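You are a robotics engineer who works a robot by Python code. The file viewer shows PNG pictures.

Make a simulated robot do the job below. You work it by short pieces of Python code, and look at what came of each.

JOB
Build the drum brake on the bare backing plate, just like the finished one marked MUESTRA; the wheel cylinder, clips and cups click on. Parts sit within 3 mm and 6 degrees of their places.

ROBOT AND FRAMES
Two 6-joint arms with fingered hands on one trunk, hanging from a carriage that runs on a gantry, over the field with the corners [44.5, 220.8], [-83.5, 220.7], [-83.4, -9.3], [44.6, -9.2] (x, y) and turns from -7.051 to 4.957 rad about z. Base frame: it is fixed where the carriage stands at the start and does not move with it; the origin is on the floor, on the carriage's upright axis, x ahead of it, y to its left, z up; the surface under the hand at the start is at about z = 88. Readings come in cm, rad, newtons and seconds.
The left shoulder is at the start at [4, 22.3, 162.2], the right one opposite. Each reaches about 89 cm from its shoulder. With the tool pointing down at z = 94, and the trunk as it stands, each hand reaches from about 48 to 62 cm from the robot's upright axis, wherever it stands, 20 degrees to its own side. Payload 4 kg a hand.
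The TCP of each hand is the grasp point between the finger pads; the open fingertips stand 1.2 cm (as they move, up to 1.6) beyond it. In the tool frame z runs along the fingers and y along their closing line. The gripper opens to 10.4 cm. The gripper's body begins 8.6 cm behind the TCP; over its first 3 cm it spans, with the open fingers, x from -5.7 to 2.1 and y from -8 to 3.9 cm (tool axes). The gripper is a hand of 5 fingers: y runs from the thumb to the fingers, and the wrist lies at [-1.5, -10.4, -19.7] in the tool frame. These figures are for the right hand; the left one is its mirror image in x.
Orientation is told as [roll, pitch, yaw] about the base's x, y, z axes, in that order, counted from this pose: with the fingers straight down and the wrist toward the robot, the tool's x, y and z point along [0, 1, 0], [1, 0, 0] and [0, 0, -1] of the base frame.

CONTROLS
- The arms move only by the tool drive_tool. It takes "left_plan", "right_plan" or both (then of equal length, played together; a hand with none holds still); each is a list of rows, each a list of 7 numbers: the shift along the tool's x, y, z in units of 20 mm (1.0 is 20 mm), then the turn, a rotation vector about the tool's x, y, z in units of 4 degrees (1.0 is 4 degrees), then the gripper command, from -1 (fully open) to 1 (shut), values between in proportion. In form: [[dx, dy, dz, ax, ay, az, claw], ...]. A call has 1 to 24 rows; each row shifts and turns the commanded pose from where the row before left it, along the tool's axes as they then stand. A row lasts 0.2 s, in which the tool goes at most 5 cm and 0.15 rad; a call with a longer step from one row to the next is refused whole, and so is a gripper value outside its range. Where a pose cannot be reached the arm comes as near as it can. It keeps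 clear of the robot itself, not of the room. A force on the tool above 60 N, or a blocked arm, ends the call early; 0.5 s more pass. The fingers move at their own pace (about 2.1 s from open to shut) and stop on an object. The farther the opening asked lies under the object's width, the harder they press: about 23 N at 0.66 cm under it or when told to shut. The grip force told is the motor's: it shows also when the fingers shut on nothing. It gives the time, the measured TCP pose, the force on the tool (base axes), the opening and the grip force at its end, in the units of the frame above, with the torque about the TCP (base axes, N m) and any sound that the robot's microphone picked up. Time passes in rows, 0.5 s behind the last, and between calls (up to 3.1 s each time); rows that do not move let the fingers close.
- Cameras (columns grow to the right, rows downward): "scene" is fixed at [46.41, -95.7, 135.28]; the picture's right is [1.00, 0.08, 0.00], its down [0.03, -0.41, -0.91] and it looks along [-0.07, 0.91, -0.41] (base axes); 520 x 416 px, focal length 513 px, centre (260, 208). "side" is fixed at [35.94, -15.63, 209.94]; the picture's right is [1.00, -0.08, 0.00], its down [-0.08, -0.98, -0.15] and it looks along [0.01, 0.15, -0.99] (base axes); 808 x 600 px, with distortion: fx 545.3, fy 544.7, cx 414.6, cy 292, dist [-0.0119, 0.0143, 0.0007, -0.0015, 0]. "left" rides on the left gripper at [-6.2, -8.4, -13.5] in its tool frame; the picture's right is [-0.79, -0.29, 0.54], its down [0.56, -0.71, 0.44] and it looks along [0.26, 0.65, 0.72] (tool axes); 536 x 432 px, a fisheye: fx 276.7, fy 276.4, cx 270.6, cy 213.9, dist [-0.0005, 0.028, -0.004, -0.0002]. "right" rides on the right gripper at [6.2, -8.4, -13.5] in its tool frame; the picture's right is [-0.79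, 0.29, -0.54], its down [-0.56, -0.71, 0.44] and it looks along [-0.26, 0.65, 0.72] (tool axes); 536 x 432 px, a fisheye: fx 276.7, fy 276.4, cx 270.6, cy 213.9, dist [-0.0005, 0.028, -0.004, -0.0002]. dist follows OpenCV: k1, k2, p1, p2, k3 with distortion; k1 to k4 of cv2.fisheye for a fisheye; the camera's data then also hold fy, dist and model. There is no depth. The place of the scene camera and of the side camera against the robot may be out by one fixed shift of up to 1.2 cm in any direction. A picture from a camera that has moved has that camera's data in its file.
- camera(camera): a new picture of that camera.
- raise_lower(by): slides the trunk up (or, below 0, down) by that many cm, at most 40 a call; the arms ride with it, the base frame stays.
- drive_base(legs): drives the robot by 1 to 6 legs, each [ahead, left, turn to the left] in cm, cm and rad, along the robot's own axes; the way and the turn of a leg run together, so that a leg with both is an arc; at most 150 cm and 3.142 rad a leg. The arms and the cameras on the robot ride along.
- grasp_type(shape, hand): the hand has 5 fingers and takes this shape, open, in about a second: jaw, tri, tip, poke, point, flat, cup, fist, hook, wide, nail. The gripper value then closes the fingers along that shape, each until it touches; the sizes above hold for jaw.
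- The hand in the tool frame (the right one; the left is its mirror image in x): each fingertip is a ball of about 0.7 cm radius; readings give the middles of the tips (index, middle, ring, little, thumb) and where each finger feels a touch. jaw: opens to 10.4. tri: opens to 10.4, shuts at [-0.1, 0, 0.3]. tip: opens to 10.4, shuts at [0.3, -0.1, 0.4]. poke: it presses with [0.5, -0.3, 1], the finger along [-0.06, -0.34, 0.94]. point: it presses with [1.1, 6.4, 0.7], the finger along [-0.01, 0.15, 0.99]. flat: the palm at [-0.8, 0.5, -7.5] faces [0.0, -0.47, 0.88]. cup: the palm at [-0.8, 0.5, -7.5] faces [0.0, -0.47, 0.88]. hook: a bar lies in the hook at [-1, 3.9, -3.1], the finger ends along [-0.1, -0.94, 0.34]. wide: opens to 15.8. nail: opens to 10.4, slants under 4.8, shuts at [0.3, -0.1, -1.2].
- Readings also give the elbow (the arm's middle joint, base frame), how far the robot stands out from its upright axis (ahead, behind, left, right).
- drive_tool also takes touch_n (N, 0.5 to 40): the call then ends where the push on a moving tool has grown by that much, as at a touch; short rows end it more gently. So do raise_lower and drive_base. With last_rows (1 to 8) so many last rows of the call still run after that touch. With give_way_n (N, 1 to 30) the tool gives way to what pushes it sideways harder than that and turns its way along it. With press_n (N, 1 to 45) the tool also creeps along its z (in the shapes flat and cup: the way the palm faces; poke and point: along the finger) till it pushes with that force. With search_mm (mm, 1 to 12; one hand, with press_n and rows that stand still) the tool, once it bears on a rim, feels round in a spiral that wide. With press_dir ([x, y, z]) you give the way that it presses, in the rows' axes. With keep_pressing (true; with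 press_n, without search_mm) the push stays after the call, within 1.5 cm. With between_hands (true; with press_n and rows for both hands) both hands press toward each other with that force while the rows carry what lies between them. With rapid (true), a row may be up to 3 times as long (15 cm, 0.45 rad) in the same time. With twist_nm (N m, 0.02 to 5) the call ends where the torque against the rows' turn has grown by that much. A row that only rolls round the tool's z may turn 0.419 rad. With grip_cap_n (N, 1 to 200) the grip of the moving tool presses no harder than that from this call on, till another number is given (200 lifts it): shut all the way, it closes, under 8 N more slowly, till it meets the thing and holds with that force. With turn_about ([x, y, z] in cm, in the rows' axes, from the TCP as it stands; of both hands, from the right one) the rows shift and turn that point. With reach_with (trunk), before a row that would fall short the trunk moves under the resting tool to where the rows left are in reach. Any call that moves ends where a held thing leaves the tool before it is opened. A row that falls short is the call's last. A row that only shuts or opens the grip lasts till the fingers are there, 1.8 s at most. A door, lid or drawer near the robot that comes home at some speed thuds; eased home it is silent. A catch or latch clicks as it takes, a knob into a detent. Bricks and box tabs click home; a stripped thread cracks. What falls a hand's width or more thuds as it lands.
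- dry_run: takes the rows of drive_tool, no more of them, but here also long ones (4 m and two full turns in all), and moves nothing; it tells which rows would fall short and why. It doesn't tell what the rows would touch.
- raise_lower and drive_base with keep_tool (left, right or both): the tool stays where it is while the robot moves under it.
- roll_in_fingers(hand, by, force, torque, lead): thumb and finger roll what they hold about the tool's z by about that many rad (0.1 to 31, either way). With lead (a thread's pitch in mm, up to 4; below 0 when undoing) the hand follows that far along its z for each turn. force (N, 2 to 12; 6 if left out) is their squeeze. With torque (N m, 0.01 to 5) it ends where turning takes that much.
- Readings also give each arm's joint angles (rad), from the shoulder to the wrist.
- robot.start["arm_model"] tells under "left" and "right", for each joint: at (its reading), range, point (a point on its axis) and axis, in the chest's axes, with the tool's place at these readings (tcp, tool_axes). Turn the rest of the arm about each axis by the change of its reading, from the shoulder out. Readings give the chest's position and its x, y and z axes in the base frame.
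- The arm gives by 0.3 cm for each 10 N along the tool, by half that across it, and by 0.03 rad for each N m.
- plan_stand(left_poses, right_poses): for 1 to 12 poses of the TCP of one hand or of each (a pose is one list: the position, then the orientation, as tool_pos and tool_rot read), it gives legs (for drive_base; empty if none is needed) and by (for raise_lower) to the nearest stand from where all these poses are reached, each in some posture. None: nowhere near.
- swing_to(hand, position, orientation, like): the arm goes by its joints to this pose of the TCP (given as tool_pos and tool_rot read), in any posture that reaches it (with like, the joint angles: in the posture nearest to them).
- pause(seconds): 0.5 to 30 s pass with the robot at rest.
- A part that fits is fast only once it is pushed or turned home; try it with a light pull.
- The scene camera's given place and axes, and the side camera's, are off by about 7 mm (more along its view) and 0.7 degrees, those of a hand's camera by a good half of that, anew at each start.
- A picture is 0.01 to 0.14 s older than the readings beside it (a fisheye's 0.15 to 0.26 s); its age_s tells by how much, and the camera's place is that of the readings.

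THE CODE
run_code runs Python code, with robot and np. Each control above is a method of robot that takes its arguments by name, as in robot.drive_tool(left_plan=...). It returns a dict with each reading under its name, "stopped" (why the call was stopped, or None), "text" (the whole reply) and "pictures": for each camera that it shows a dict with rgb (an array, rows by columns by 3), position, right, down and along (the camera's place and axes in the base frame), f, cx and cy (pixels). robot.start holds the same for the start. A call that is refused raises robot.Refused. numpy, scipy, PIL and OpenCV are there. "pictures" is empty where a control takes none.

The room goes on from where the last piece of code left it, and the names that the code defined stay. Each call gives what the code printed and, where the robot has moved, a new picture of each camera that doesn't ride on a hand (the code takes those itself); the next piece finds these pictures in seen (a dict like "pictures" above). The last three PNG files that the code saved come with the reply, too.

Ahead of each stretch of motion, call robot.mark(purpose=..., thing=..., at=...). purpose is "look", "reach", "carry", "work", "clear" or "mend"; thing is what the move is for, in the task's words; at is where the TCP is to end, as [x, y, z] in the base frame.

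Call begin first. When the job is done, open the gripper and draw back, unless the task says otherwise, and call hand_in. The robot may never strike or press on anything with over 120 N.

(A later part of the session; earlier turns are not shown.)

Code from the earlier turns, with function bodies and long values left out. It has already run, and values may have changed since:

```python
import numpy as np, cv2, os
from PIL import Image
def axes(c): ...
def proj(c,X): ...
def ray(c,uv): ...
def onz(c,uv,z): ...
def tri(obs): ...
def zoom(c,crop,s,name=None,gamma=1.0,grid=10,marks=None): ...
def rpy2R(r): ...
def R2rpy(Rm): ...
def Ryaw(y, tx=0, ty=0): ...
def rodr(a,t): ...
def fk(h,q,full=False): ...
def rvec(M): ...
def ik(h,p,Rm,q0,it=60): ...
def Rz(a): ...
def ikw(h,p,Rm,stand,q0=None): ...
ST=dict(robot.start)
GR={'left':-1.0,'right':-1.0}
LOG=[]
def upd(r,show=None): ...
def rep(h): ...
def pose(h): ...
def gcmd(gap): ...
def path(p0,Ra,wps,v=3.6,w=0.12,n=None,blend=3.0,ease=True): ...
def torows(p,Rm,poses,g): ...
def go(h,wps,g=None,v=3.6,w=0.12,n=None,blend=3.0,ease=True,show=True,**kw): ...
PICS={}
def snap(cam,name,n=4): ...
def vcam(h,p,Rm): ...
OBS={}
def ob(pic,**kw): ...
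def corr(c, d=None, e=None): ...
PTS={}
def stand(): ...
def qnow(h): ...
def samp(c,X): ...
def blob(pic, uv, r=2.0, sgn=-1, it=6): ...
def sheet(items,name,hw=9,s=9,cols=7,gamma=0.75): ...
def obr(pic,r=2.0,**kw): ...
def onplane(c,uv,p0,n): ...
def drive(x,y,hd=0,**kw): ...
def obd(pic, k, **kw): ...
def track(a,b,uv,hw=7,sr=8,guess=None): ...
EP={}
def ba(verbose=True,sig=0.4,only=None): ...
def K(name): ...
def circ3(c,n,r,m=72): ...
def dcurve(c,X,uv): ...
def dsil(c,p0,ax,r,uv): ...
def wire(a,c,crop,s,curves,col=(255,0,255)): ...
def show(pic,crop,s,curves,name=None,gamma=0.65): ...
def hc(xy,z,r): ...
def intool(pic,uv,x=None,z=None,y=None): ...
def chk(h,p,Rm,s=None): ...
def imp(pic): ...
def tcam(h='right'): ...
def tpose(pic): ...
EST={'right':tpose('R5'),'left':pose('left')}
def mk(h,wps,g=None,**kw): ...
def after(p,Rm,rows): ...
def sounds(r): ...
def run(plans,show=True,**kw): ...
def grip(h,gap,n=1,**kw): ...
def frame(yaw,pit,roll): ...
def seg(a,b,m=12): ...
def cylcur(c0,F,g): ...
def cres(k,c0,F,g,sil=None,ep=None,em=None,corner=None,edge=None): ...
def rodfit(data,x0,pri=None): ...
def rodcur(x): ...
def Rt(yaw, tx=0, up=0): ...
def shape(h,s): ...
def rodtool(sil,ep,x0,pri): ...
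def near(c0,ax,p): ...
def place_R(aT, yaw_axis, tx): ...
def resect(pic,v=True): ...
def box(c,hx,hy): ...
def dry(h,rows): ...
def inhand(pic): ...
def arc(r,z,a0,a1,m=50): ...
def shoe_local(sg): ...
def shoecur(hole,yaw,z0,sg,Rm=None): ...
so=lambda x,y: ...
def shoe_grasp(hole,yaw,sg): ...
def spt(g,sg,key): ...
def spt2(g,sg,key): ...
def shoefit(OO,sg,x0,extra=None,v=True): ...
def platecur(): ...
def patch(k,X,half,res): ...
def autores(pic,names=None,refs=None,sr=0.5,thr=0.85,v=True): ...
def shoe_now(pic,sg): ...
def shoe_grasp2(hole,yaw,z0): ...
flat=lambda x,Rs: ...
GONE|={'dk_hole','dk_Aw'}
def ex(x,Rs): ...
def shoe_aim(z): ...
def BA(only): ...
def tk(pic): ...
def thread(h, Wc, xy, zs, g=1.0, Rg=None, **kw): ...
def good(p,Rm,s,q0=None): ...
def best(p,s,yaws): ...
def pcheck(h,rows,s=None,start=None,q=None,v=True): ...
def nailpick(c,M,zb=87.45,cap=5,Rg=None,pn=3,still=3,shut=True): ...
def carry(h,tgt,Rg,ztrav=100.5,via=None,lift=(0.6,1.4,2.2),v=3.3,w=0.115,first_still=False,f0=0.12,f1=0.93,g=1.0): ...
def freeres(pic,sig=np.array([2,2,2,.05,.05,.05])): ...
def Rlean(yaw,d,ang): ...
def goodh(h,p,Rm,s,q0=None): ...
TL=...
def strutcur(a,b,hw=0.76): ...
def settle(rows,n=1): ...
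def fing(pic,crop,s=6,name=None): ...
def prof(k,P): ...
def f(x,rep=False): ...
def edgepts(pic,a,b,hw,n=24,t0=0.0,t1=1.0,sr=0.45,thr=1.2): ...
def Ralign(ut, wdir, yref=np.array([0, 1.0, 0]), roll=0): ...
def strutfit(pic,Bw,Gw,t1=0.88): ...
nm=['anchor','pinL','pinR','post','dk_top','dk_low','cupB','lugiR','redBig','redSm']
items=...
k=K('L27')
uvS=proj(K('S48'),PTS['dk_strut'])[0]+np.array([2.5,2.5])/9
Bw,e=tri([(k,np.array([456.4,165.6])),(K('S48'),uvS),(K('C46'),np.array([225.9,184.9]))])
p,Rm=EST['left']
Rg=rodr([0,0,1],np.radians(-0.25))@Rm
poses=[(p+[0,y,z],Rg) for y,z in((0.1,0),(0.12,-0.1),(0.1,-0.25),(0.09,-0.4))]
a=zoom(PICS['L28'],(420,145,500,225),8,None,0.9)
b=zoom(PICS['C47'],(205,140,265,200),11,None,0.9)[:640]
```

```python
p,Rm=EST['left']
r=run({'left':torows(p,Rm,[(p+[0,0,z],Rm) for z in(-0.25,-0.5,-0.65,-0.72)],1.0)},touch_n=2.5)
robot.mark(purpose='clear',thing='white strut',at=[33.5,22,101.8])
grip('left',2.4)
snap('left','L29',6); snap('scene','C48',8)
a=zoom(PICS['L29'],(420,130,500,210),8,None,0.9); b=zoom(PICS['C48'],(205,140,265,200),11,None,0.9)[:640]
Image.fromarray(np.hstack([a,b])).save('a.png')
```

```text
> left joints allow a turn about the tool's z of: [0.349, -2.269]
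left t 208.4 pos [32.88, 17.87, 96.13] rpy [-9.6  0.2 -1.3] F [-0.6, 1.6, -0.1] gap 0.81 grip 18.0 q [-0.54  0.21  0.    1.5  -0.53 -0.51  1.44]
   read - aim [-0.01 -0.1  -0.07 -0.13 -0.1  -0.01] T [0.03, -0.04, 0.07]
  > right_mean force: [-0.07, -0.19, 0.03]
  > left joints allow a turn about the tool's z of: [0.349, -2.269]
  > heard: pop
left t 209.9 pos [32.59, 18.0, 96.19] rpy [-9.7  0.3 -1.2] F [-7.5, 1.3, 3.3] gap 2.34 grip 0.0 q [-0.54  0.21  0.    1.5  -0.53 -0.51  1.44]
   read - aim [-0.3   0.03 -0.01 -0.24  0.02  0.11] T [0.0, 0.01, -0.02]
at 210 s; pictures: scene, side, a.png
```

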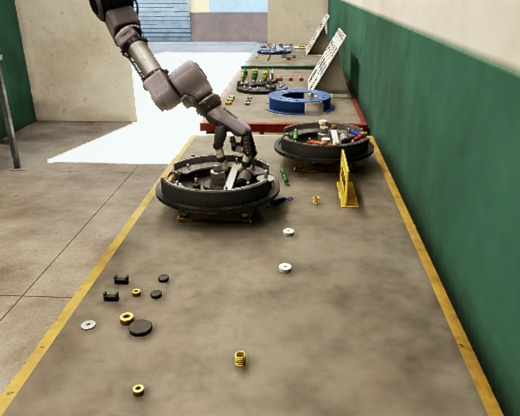

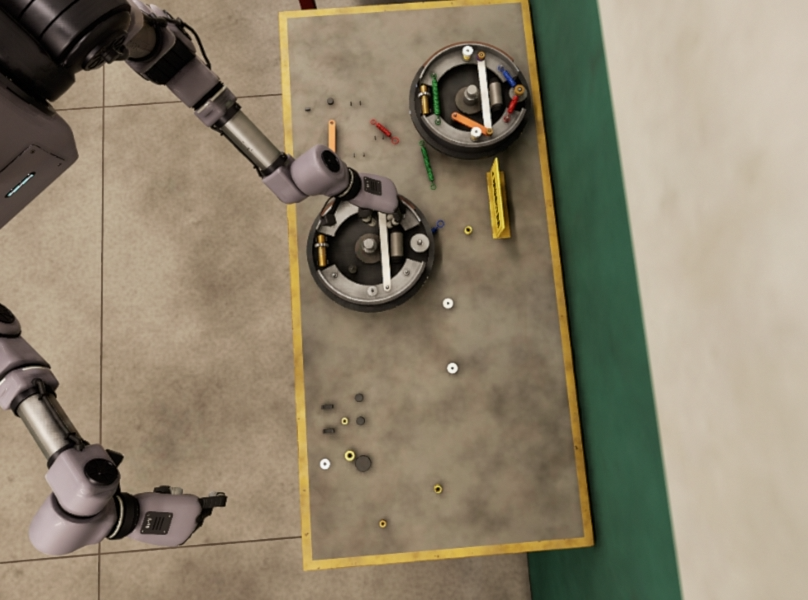

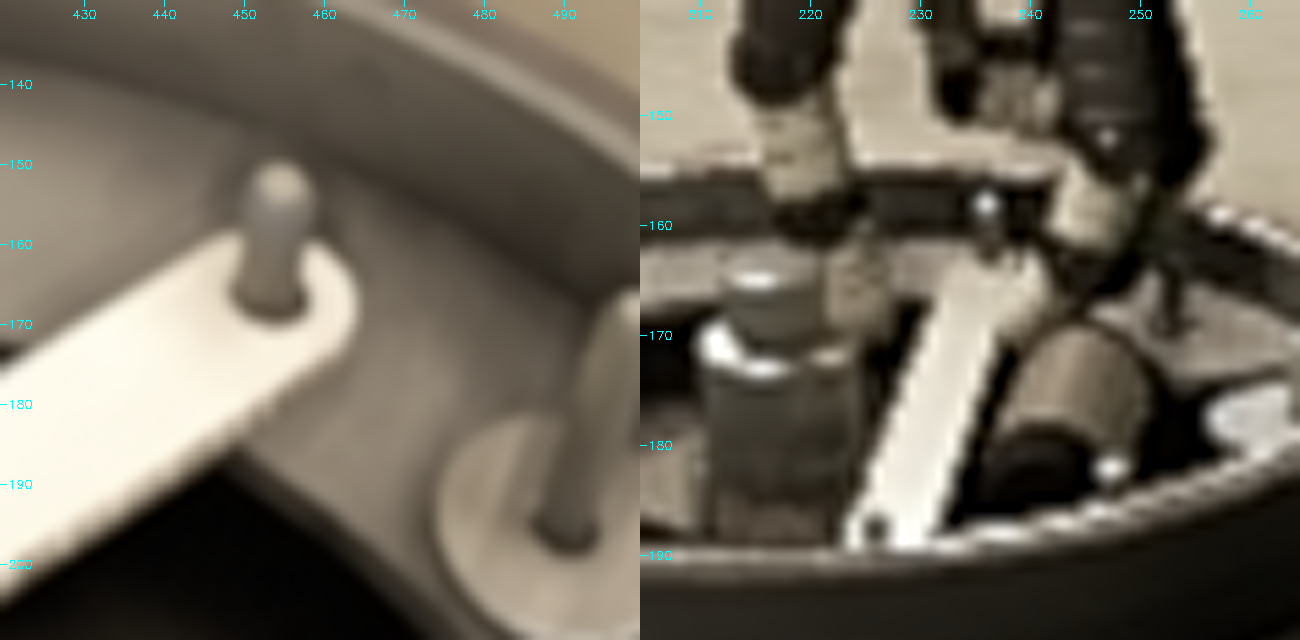

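```python
print(LOG[-1].get('left_touch'),ST['left_fingertips'])
print(autores('L29',refs=['L27','L26'])[0]); p,Rm=tpose('L29'); print([(p+Rm@np.array(x)).round(2) for x in ST['left_fingertips']], [None if x is None else (p+Rm@np.array(x)).round(2) for x in LOG[-1].get('left_touch',[])])
snap('side','S50',8)
a=np.hstack([zoom(PICS[n],(375,215,420,275),10,None,0.7) for n in('S45','S49','S50')])
Image.fromarray(a).save('a.png')
Image.fromarray(np.hstack([zoom(PICS[n],(240,150,400,290),4,None,0.6,grid=20) for n in('L28','L29')])).save('b.png')
```

```text
[[-1.21, 2.3, 0.55], [1.34, 2.42, 0.81], None, None, None] [[-0.71, 1.67, 0.19], [0.96, 1.79, 0.37], [2.6, -0.72, -5.6], [4.21, -0.85, -6.19], [-0.04, -2.0, 0.25]]
L29 [-0.01  0.06  0.02] [ 0.05 -0.04  0.1 ] {'anchor': 1.4, 'pinL': 0.6, 'pinR': 0.8, 'post': 0.7, 'redSm': 0.7, 'cupB': 0.2, 'lugiR': 0.9, 'dk_top': 0.2}
[32.58780538 17.94998321 96.05479788]
[array([34.24, 17.18, 95.97]), array([34.39, 18.79, 95.52]), array([ 31.98,  21.45, 101.16]), array([ 31.9 ,  23.14, 101.47]), array([30.58, 17.92, 95.83])] [array([34.85, 16.61, 95.7 ]), array([35.03, 19.08, 95.02]), None, None, None]
at 210 s; pictures: a.png, b.png
```

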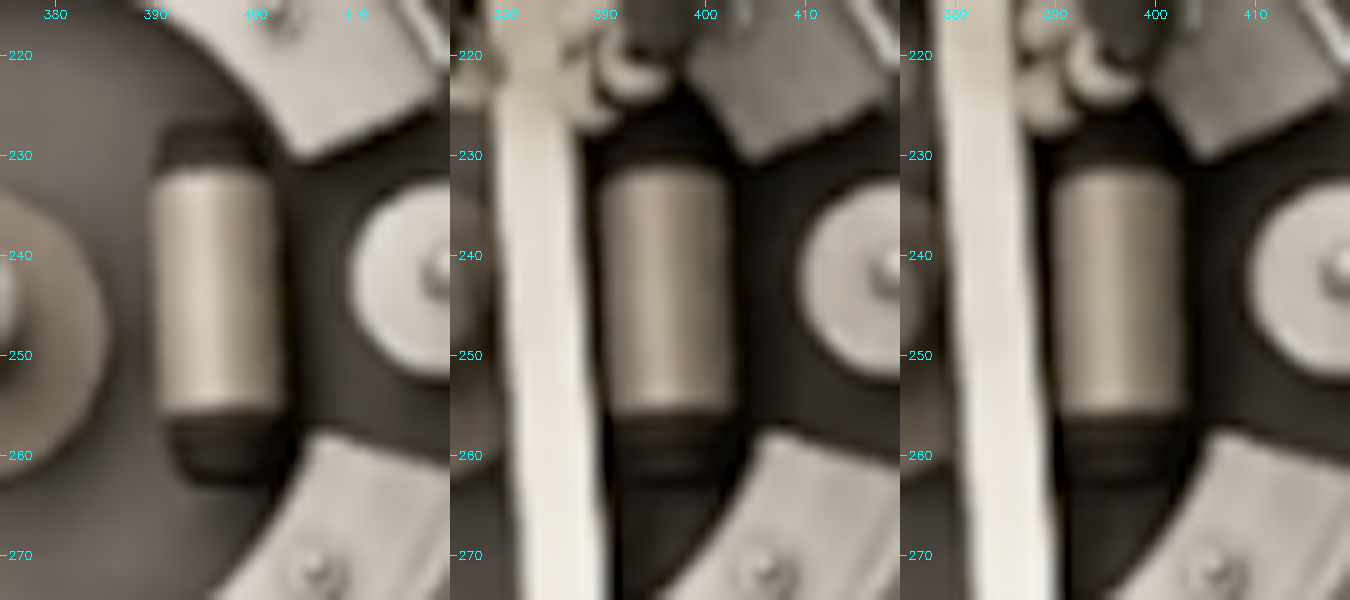

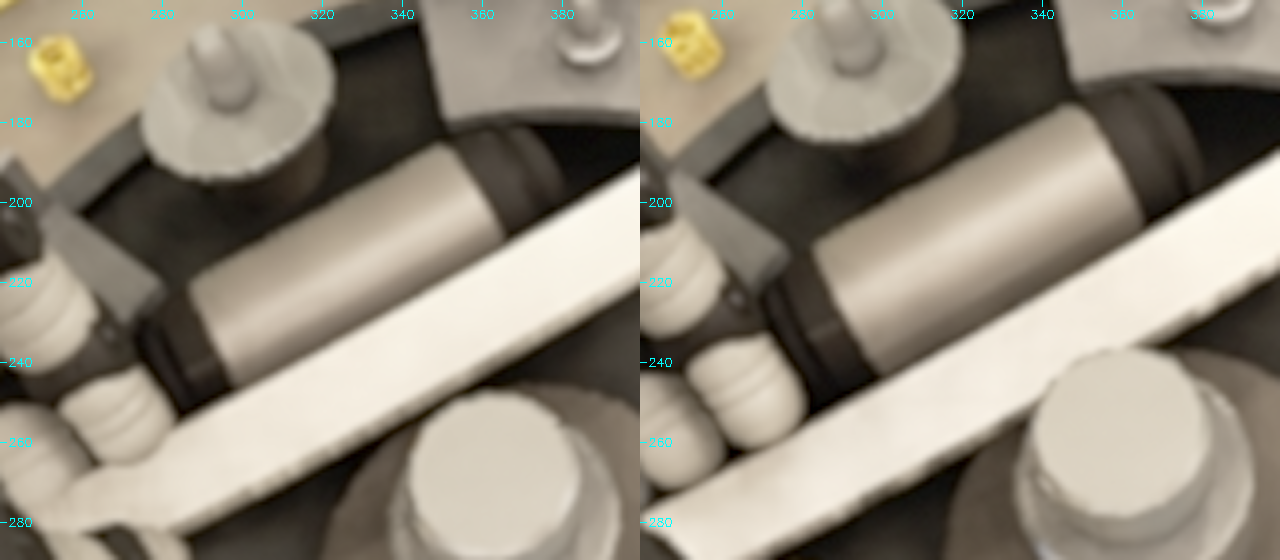

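```python
p,Rm=EST['left']; p=np.array([32.86,17.9,96.0]); EST['left']=(p,Rm)
Rg=Ryaw(0); tgt=np.array([35.38,12.6,98.3])
poses=[(p+[-0.3,0,0.2],Rm),(p+[-0.3,0,1.0],Rm)]
poses+=path(poses[-1][0],Rm,[(p+[0,-0.5,2.8],Rlean(0,90,7)),(tgt+[0,0,0.5],Rg),(tgt,Rg)],v=1.8,blend=1.2)
rows=settle(torows(p,Rm,poses,[gcmd(2.4)]*3+[1.0]*(len(poses)-3)),2)
robot.mark(purpose='mend',thing='wheel cylinder',at=[35.38,12.6,97.0])
if pcheck('left',rows):
    run({'left':rows},grip_cap_n=10); print(ST['left_fingertips'])
    snap('left','L30',6); snap('side','S51',8); snap('scene','C49',8); print(autores('L30',refs=['L27','L26'])[0])
    Image.fromarray(np.hstack([zoom(PICS[n],(220,155,270,195),12,None,0.7) for n in('C44','C49')])).save('a.png')
    zoom(PICS['L30'],(170,170,400,360),4,'b.png',0.7,grid=20)
```

```text
ik ok True n 10 min margin 0.50  min q2 0.10  min|q5| 0.52  min elbow 1.51  max step 0.09
  > right_mean force: [-0.08, 0.0, 0.09]
  > left joints allow a turn about the tool's z of: [3.665, -2.094]
left t 212.4 pos [35.38, 12.5, 98.47] rpy [-0.2 -0.3  0.2] F [0.4, -0.2, 0.9] gap 0.0 grip 9.9 q [-0.36  0.1   0.    1.54 -0.56 -0.82  1.21]
   read - aim [ 0.   -0.1   0.17 -0.23 -0.29  0.17] T [-0.02, 0.03, -0.01]
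[[-0.62, 0.63, 0.37], [0.98, 0.33, 0.35], [2.53, -0.67, -6.07], [4.18, -0.91, -6.62], [0.0, -0.24, 0.14]]
L30 landmarks found: ['cupB']
[35.47065536 12.57994114 98.44385823]
at 212 s; pictures: scene, side, a.png, b.png
```

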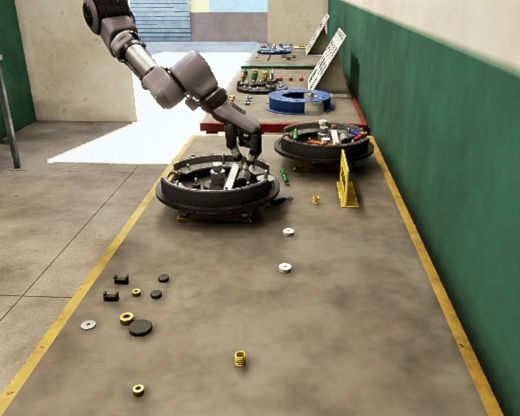

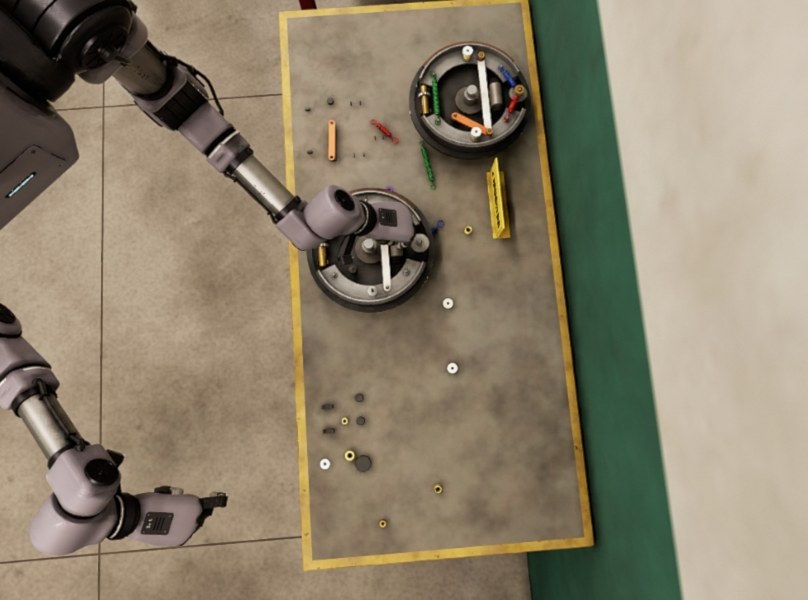

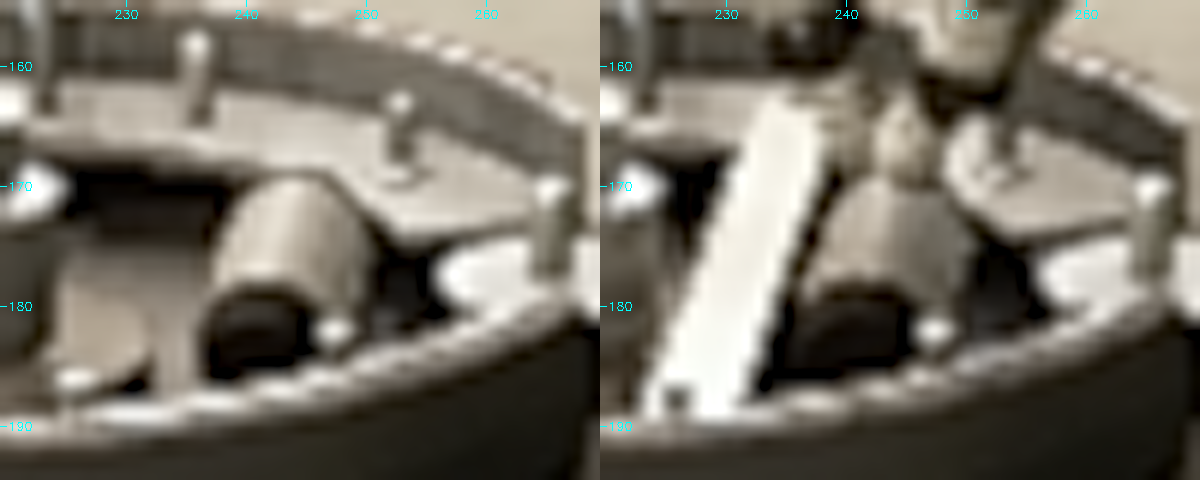

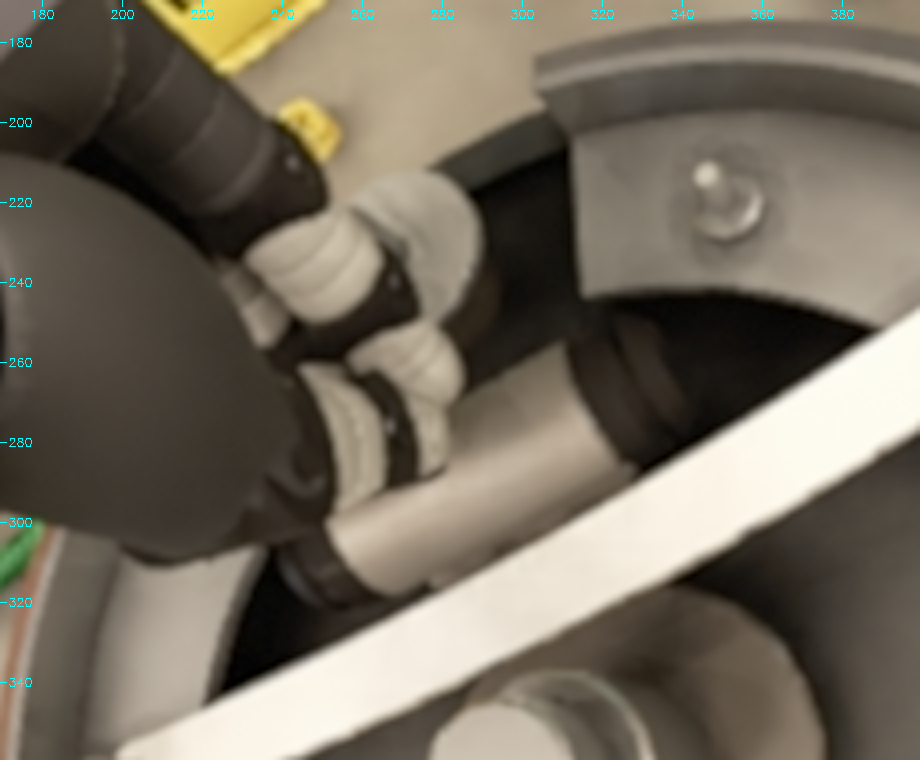

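```python
EST['left']=tpose('L30'); p,Rm=EST['left']
robot.mark(purpose='mend',thing='wheel cylinder',at=[35.0,12.55,97.0])
go('left',[([35.0,12.55,97.45],Ryaw(0))],n=3)
r=run({'left':[[0,0,0,0,0,0,1.0]]*7},press_n=18); print(r.get('left_touch'),r.get('left_mean force'))
```

```text
> left joints allow a turn about the tool's z of: [3.665, -2.094]
left t 213.5 pos [34.99, 12.51, 97.61] rpy [-0.2 -0.4  0.2] F [-0.1, -0.3, 2.6] gap 0.0 grip 4.9 q [-0.36  0.09  0.    1.5  -0.59 -0.79  1.24]
   read - aim [-0.01 -0.04  0.16 -0.23 -0.4   0.17] T [-0.01, 0.01, 0.02]
  > right_mean force: [-0.04, -0.13, 0.09]
  > left joints allow a turn about the tool's z of: [3.665, -2.094]
  > heard: snap
left t 215.1 pos [35.28, 12.61, 97.34] rpy [ 0.1 -0.5  0. ] F [0.4, 3.4, 17.7] gap 0.0 grip 4.8 q [-0.35  0.09  0.    1.49 -0.59 -0.79  1.24]
   read - aim [ 0.28  0.06 -0.11  0.11 -0.52  0.  ] T [-0.08, -0.07, 0.01]
[[-0.78, 0.41, 0.89], None, None, None, None] [-0.17, 2.75, 14.83]
at 215 s; pictures: scene, side
```

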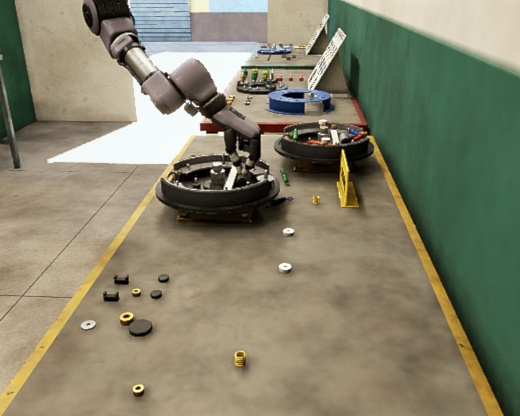

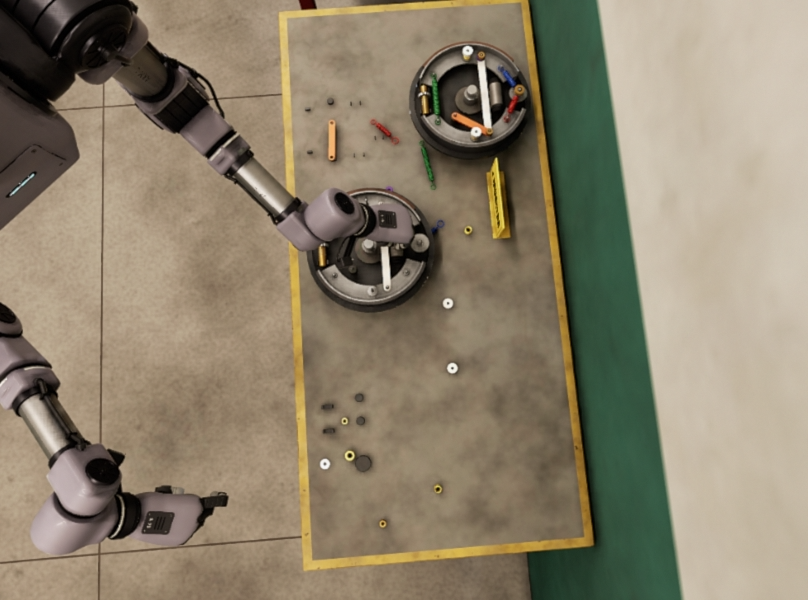

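```python
s=stand(); print(s)
TL.update({'purP':([34.4,27.6,87.5],Ryaw(-25)),'purQ':([32.7,21.8,95.5],Ryaw(26)),'levP2':([21.6,40.9,89.3],Ryaw(-179.9)),'levQ2':([28.8,6,96],Ryaw(-122.6)),'levP':([21.6,40.4,89.3],Ryaw(0)),'levQ':([29.2,5.8,96],Ryaw(57.4))})
for z in(162.3,156.3):
    print(z,[(n,round(float(goodh('left',*TL[n],(s[0],s[1],z,s[3]))),2)) for n in TL if n[:3] not in('str',)])
EST['left']=(pose('left')[0]+[0,0,-0.4],pose('left')[1]); p,Rm=EST['left']
Rg=Ryaw(-25); ML=np.array([-0.42,-0.15,0]); tP=PTS['purple']-Rg@ML
tgt=np.r_[tP[:2],99.5]
poses=[(p+[0,0,0.7],Rm)]+path(p+[0,0,0.7],Rm,[(p+[0,0.5,3.6],None),(tgt+[0,-2,1.2],Ryaw(-22)),(tgt,Rg)],v=3.0,blend=2)
rows=torows(p,Rm,poses,[1,1]+[-1]*(len(poses)-2))
robot.mark(purpose='reach',thing='purple spacer',at=np.r_[tP[:2],87.5].round(2).tolist())
if pcheck('left',rows):
    run({'left':rows}); shape('left','nail'); rep('left')
    snap('left','L31',6); k=K('L31')
    Image.fromarray(PICS['L31']['rgb']).resize((1072,864),Image.BICUBIC).save('a.png')
    nm=['spindle','anchor','pinL','pinR','post','rd_top','rd_strut','dk_top','dk_strut','rd_low','purple','grA','grB','redBig','redSm','blueBig','levA','cupB']
    sheet([('L31',n,proj(k,PTS[n])[0]) for n in nm],'b.png',hw=10,cols=6)
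```

```text
(-13.88, 10.82, 162.31, np.float64(-48.06431821656585))
162.3 [('blueP', 0.34), ('blueQ', 0.12), ('redP', -1.0), ('redQ', 0.4), ('grP', 0.32), ('grQ', 0.06), ('levP', 0.04), ('levQ', 0.07), ('purP', -1.0), ('purQ', 0.39), ('yelP', 0.08), ('pinL', 0.39), ('levP2', 0.22), ('levQ2', 0.55)]
156.3 [('blueP', 0.36), ('blueQ', 0.23), ('redP', 0.41), ('redQ', 0.42), ('grP', 0.55), ('grQ', -0.01), ('levP', 0.16), ('levQ', 0.03), ('purP', 0.01), ('purQ', 0.42), ('yelP', 0.31), ('pinL', 0.42), ('levP2', 0.41), ('levQ2', 0.62)]
ik ok True n 9 min margin 0.38  min q2 0.09  min|q5| 0.32  min elbow 1.50  max step 0.12
  > left joints allow a turn about the tool's z of: [0.175, -2.618]
left t 217.3 pos [34.46, 27.89, 99.23] rpy [ -0.5   0.6 -25.3] F [0.6, 0.5, -0.7] gap 9.6 grip 0.0 q [-0.76  0.52  0.    1.59 -0.3  -0.32  1.13]
   read - aim [-0.3  -0.05 -0.27 -0.17  0.71 -0.27] T [-0.01, 0.02, -0.02]
left t 218.2 pos [34.46, 27.87, 99.23] rpy [ -0.3   0.6 -25.2] F [-0.1, 0.8, 0.8] gap 9.28 grip 0.1 q [-0.76  0.52  0.    1.59 -0.3  -0.33  1.13]
at 219 s; pictures: scene, side, a.png, b.png
```

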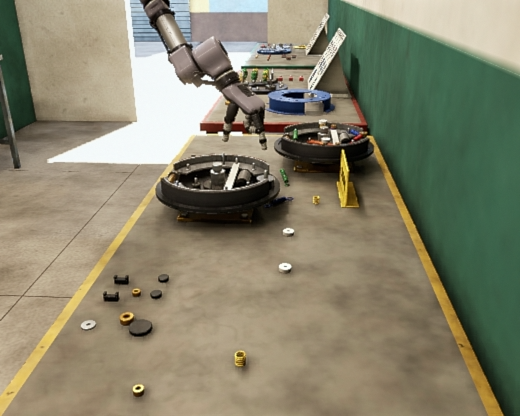

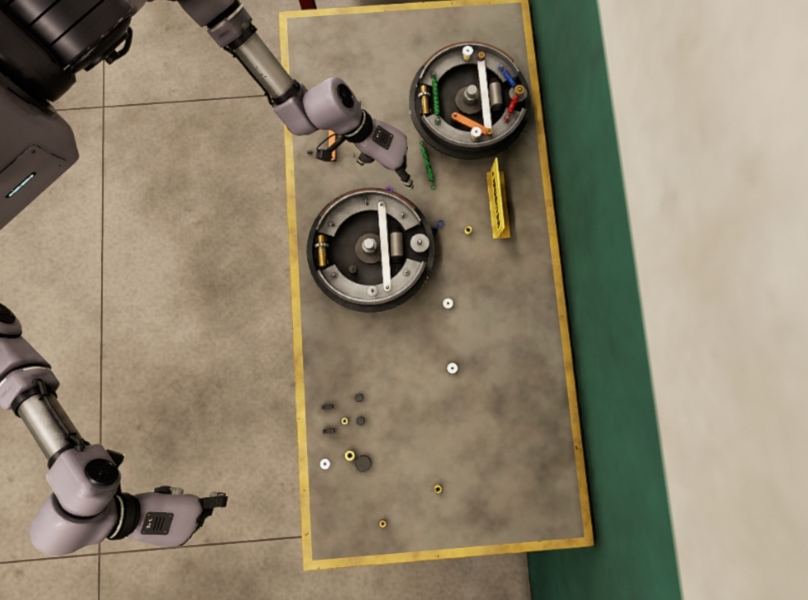

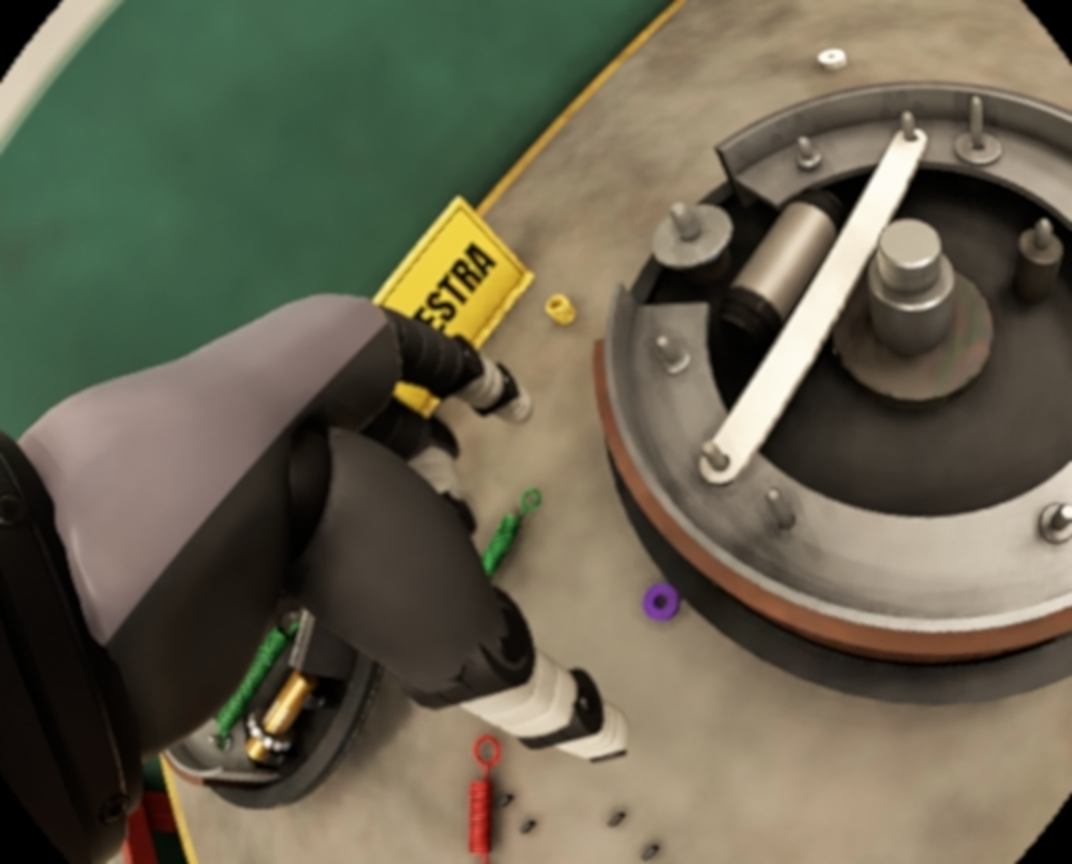

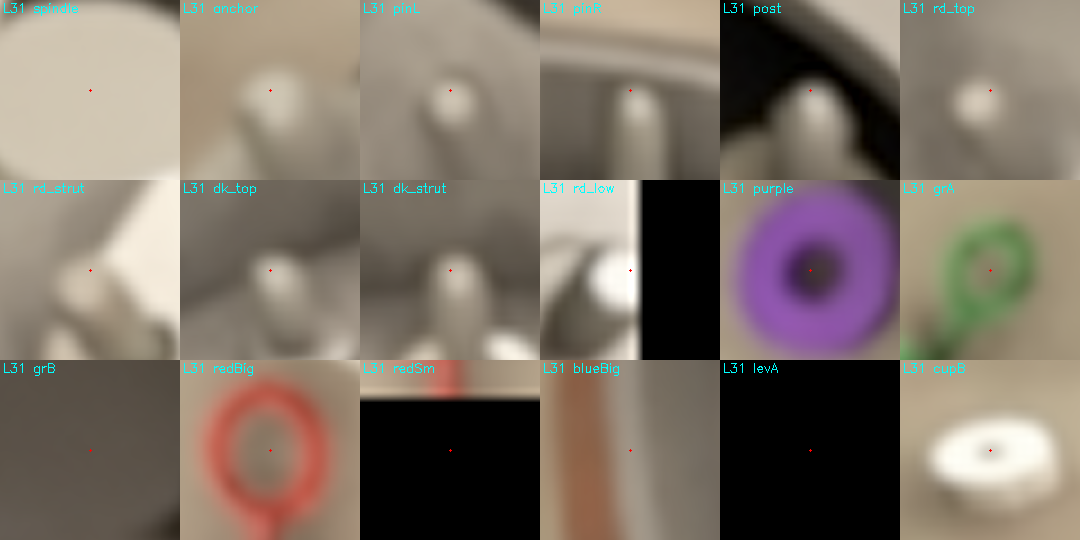

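```python
k=K('L31')
obd('L31',k,anchor=(3,5),pinL=(2,10),pinR=(8,9),post=(3,5),rd_top=(-13,12),rd_strut=(-9,17),dk_top=(4,1),dk_strut=(6,1),purple=(3,1),grA=(0,0),redBig=(-2,2),cupB=(0,1))
resect('L31'); p,Rm=tpose('L31'); print(p,pose('left')[0],onz(K('L31'),OBS['purple']['L31'],88.4))
s=stand(); s2=(s[0],s[1],s[2]-6,s[3]); p1=p-[0,0,6]
Rg=Ryaw(-11); tP=PTS['purple']-Rg@np.array([-0.42,-0.15,0]); tgt=np.r_[tP[:2],89.0]
ps=path(p1,Rm,[(tgt+[0,0,1],Rg),(tgt,Rg)],n=8,blend=0.5)
rows=settle(torows(p1,Rm,ps,gcmd(2.9)),1)
if pcheck('left',rows,s2,(p1,Rm)):
    upd(robot.raise_lower(by=-6,touch_n=5)); rep('left'); EST['left']=(p1,Rm)
    run({'left':rows})
    snap('left','L32',6); k=K('L32'); print(autores('L32')[0])
    show('L32',(180,170,380,340),5,[hc(PTS['purple'],88.4,.85),hc(PTS['purple'],88.4,.33)],'a.png',0.8)
```

```text
L31 [ 0.02 -0.09  0.01] [-0.08 -0.03 -0.03] {'anchor': 0.3, 'pinL': 0.4, 'pinR': 0.6, 'post': 0.3, 'purple': 0.7, 'redBig': 0.1, 'grA': 0.4, 'cupB': 0.3, 'rd_strut': 1.3, 'dk_strut': 0.4, 'rd_top': 1.6, 'dk_top': 0.3}
[34.4461775  27.88564219 99.27255835] [34.46 27.87 99.23] [34.43999686 27.55714062 88.4       ]
ik ok True n 9 min margin 0.40  min q2 0.40  min|q5| 0.33  min elbow 1.39  max step 0.05
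left t 225.4 pos [34.45, 28.02, 93.34] rpy [ -0.3   0.6 -25.2] F [-0.7, 0.4, -0.1] gap 9.28 grip 0.0 q [-0.76  0.52  0.    1.58 -0.3  -0.32  1.13]
  > left joints allow a turn about the tool's z of: [0.175, -2.443]
left t 227.7 pos [34.73, 27.94, 89.03] rpy [ -0.2  -0.1 -11.1] F [-0.5, 0.5, -0.7] gap 2.87 grip 0.0 q [-0.63  0.4   0.    1.38 -0.58 -0.36  1.46]
   read - aim [ 0.05 -0.06  0.03 -0.24 -0.01 -0.12] T [-0.01, -0.03, 0.01]
L32 landmarks found: ['redSm']
[34.75962323 27.93450856 88.99248611]
at 228 s; pictures: scene, side, a.png
```

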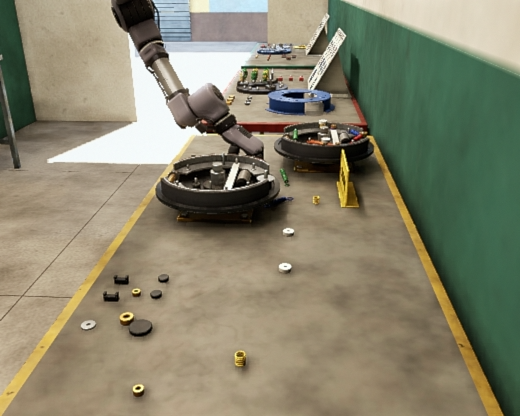

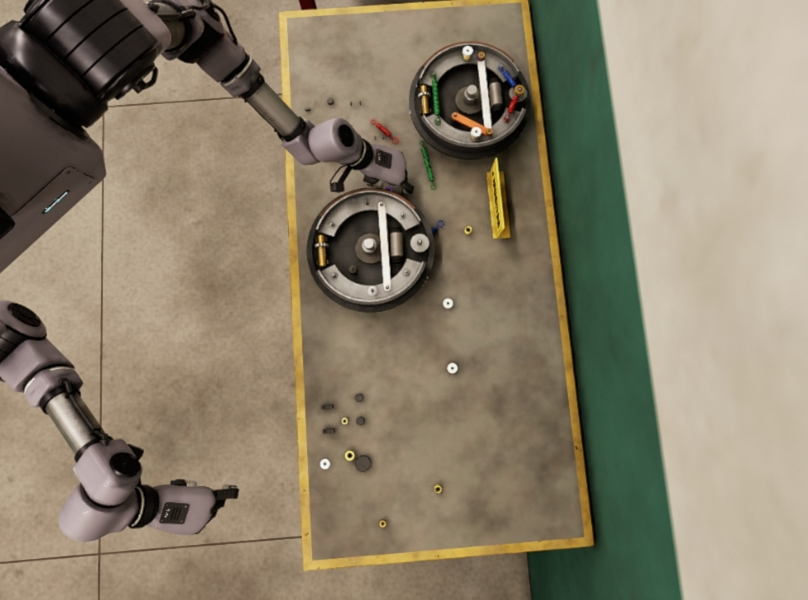

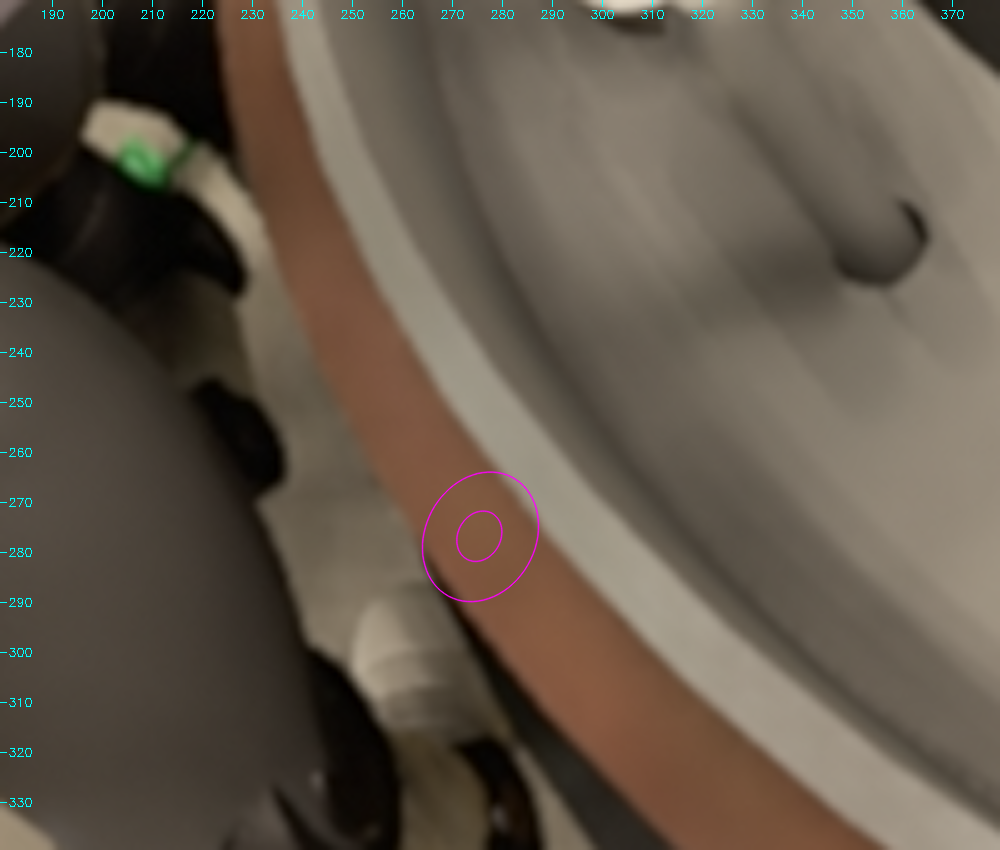

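```python
def nailpick(h,c,M,zb=87.47,cap=5,Rg=None,pn=3,still=3,shut=True):
    p,Rm=EST[h]; Rg=Rm if Rg is None else Rg
    tg=np.r_[c[:2],0]-Rg@np.r_[M[:2],0]; tg[2]=zb+0.25
    mid=np.r_[tg[:2],min(p[2],tg[2]+0.9)]
    r=go(h,[(mid,Rg),(tg,Rg)],v=1.0,blend=0.5,show=False,touch_n=5)
    if r.get('stopped'): rep(h); print(r.get(h+'_touch')); return r
    r=run({h:[[0,0,0,0,0,0,GR[h]]]*still},press_n=pn); print(r.get(h+'_touch'))
    if shut: 
        r=grip(h,0,grip_cap_n=cap,press_n=pn); print(ST[h+'_fingertips'],r.get(h+'_touch'))
    return r
EST['left']=((pose('left')[0]+tpose('L32')[0])/2,pose('left')[1])
nailpick('left',np.array([34.45,27.59]),np.array([-0.42,-0.17]))
GONE.add('purple')
```

```text
> left joints allow a turn about the tool's z of: [4.014, -2.443]
  > right_mean force: [-0.32, -0.14, 0.26]
  > left joints allow a turn about the tool's z of: [4.014, -2.443]
left t 229.7 pos [34.64, 27.97, 87.47] rpy [ -0.2  -0.1 -11.1] F [0.3, -0.7, 1.8] gap 2.93 grip 0.1 q [-0.6   0.38  0.    1.29 -0.67 -0.31  1.54]
   read - aim [-0.06  0.   -0.25 -0.    0.    0.  ] T [-0.05, -0.02, 0.02]
[[-1.12, 1.74, -0.48], None, None, None, None]
  > left joints allow a turn about the tool's z of: [4.014, -2.443]
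left t 231.2 pos [34.62, 28.0, 87.46] rpy [ -0.2  -0.1 -11.1] F [-0.9, -0.2, 5.2] gap 1.27 grip 4.8 q [-0.6   0.38  0.    1.29 -0.66 -0.31  1.54]
   read - aim [-0.02  0.03 -0.01  0.    0.    0.  ] T [-0.02, 0.01, -0.02]
[[-0.66, 1.16, -1.13], [0.96, -0.42, -5.12], [2.58, -0.64, -5.96], [4.24, -0.99, -6.47], [-0.05, -1.6, -1.41]] [[-0.61, 0.67, -0.88], None, None, None, [-0.07, -1.04, -0.91]]
at 231 s; pictures: scene, side
```

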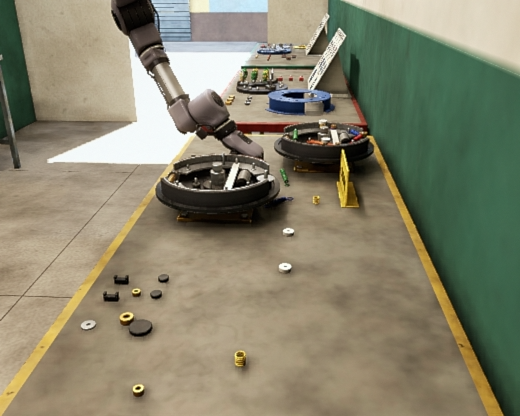

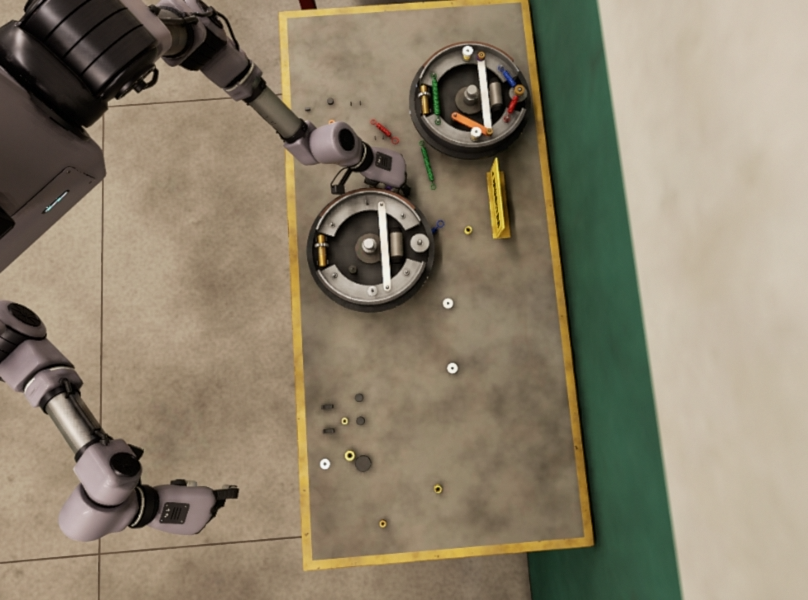

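```python
EST['left']=pose('left'); p,Rm=EST['left']
Rg=Ryaw(26); W=np.array([-0.38,-0.22,-0.85]); tgt=PTS['rd_strut']+[0,0,1.55]-Rg@W; print(tgt)
poses=[(p+[0,0,z],Rm) for z in(0.5,1.3,2.2)]
poses+=path(poses[-1][0],Rm,[(np.r_[p[:2]+[0.1,0.3],96.5],Ryaw(-6)),(np.r_[p[:2]+[-0.3,-1],99.3],Ryaw(8)),(np.r_[tgt[:2],99.3],Rg),(tgt,Rg)],v=2.6,w=0.11,blend=1.5)
rows=settle(torows(p,Rm,poses,1.0),2)
robot.mark(purpose='carry',thing='purple spacer',at=tgt.round(2).tolist())
if pcheck('left',rows):
    r=run({'left':rows}); print(ST['left_fingertips'],r.get('left_touch'))
    snap('left','L33',6); k=K('L33')
    zoom(PICS['L33'],(215,215,325,320),9,'a.png',0.8)
    nm=['anchor','pinL','pinR','post','rd_top','rd_strut','dk_top','dk_strut','rd_low','grA','grB','redBig','redSm','cupA','cupB']
    sheet([('L33',n,proj(k,PTS[n])[0]) for n in nm],'b.png',hw=10,cols=5)
    Image.fromarray(PICS['L33']['rgb']).resize((1072,864),Image.BICUBIC).save('c.png')
```

```text
[32.78274179 22.22459199 97.47860974]
ik ok True n 15 min margin 0.36  min q2 0.19  min|q5| 0.33  min elbow 1.32  max step 0.13
  > right_mean force: [-0.07, 0.31, -0.37]
  > left joints allow a turn about the tool's z of: [3.84, -1.396]
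left t 234.4 pos [32.84, 22.1, 97.47] rpy [ 0.2 -0.1 26.5] F [0.9, 0.7, 0.4] gap 1.08 grip 5.1 q [-0.55  0.18  0.    1.8  -0.52 -1.18  1.6 ]
   read - aim [ 0.06 -0.12 -0.01  0.18  0.02  0.47] T [-0.03, 0.01, -0.01]
[[-0.66, 1.16, -1.13], [1.0, -0.32, -5.73], [2.68, -0.45, -6.37], [4.27, -0.84, -6.85], [-0.02, -1.63, -1.25]] [[-0.27, 0.67, -0.55], None, None, None, [0.04, -1.11, -0.56]]
at 234 s; pictures: scene, side, a.png, b.png, c.png
```

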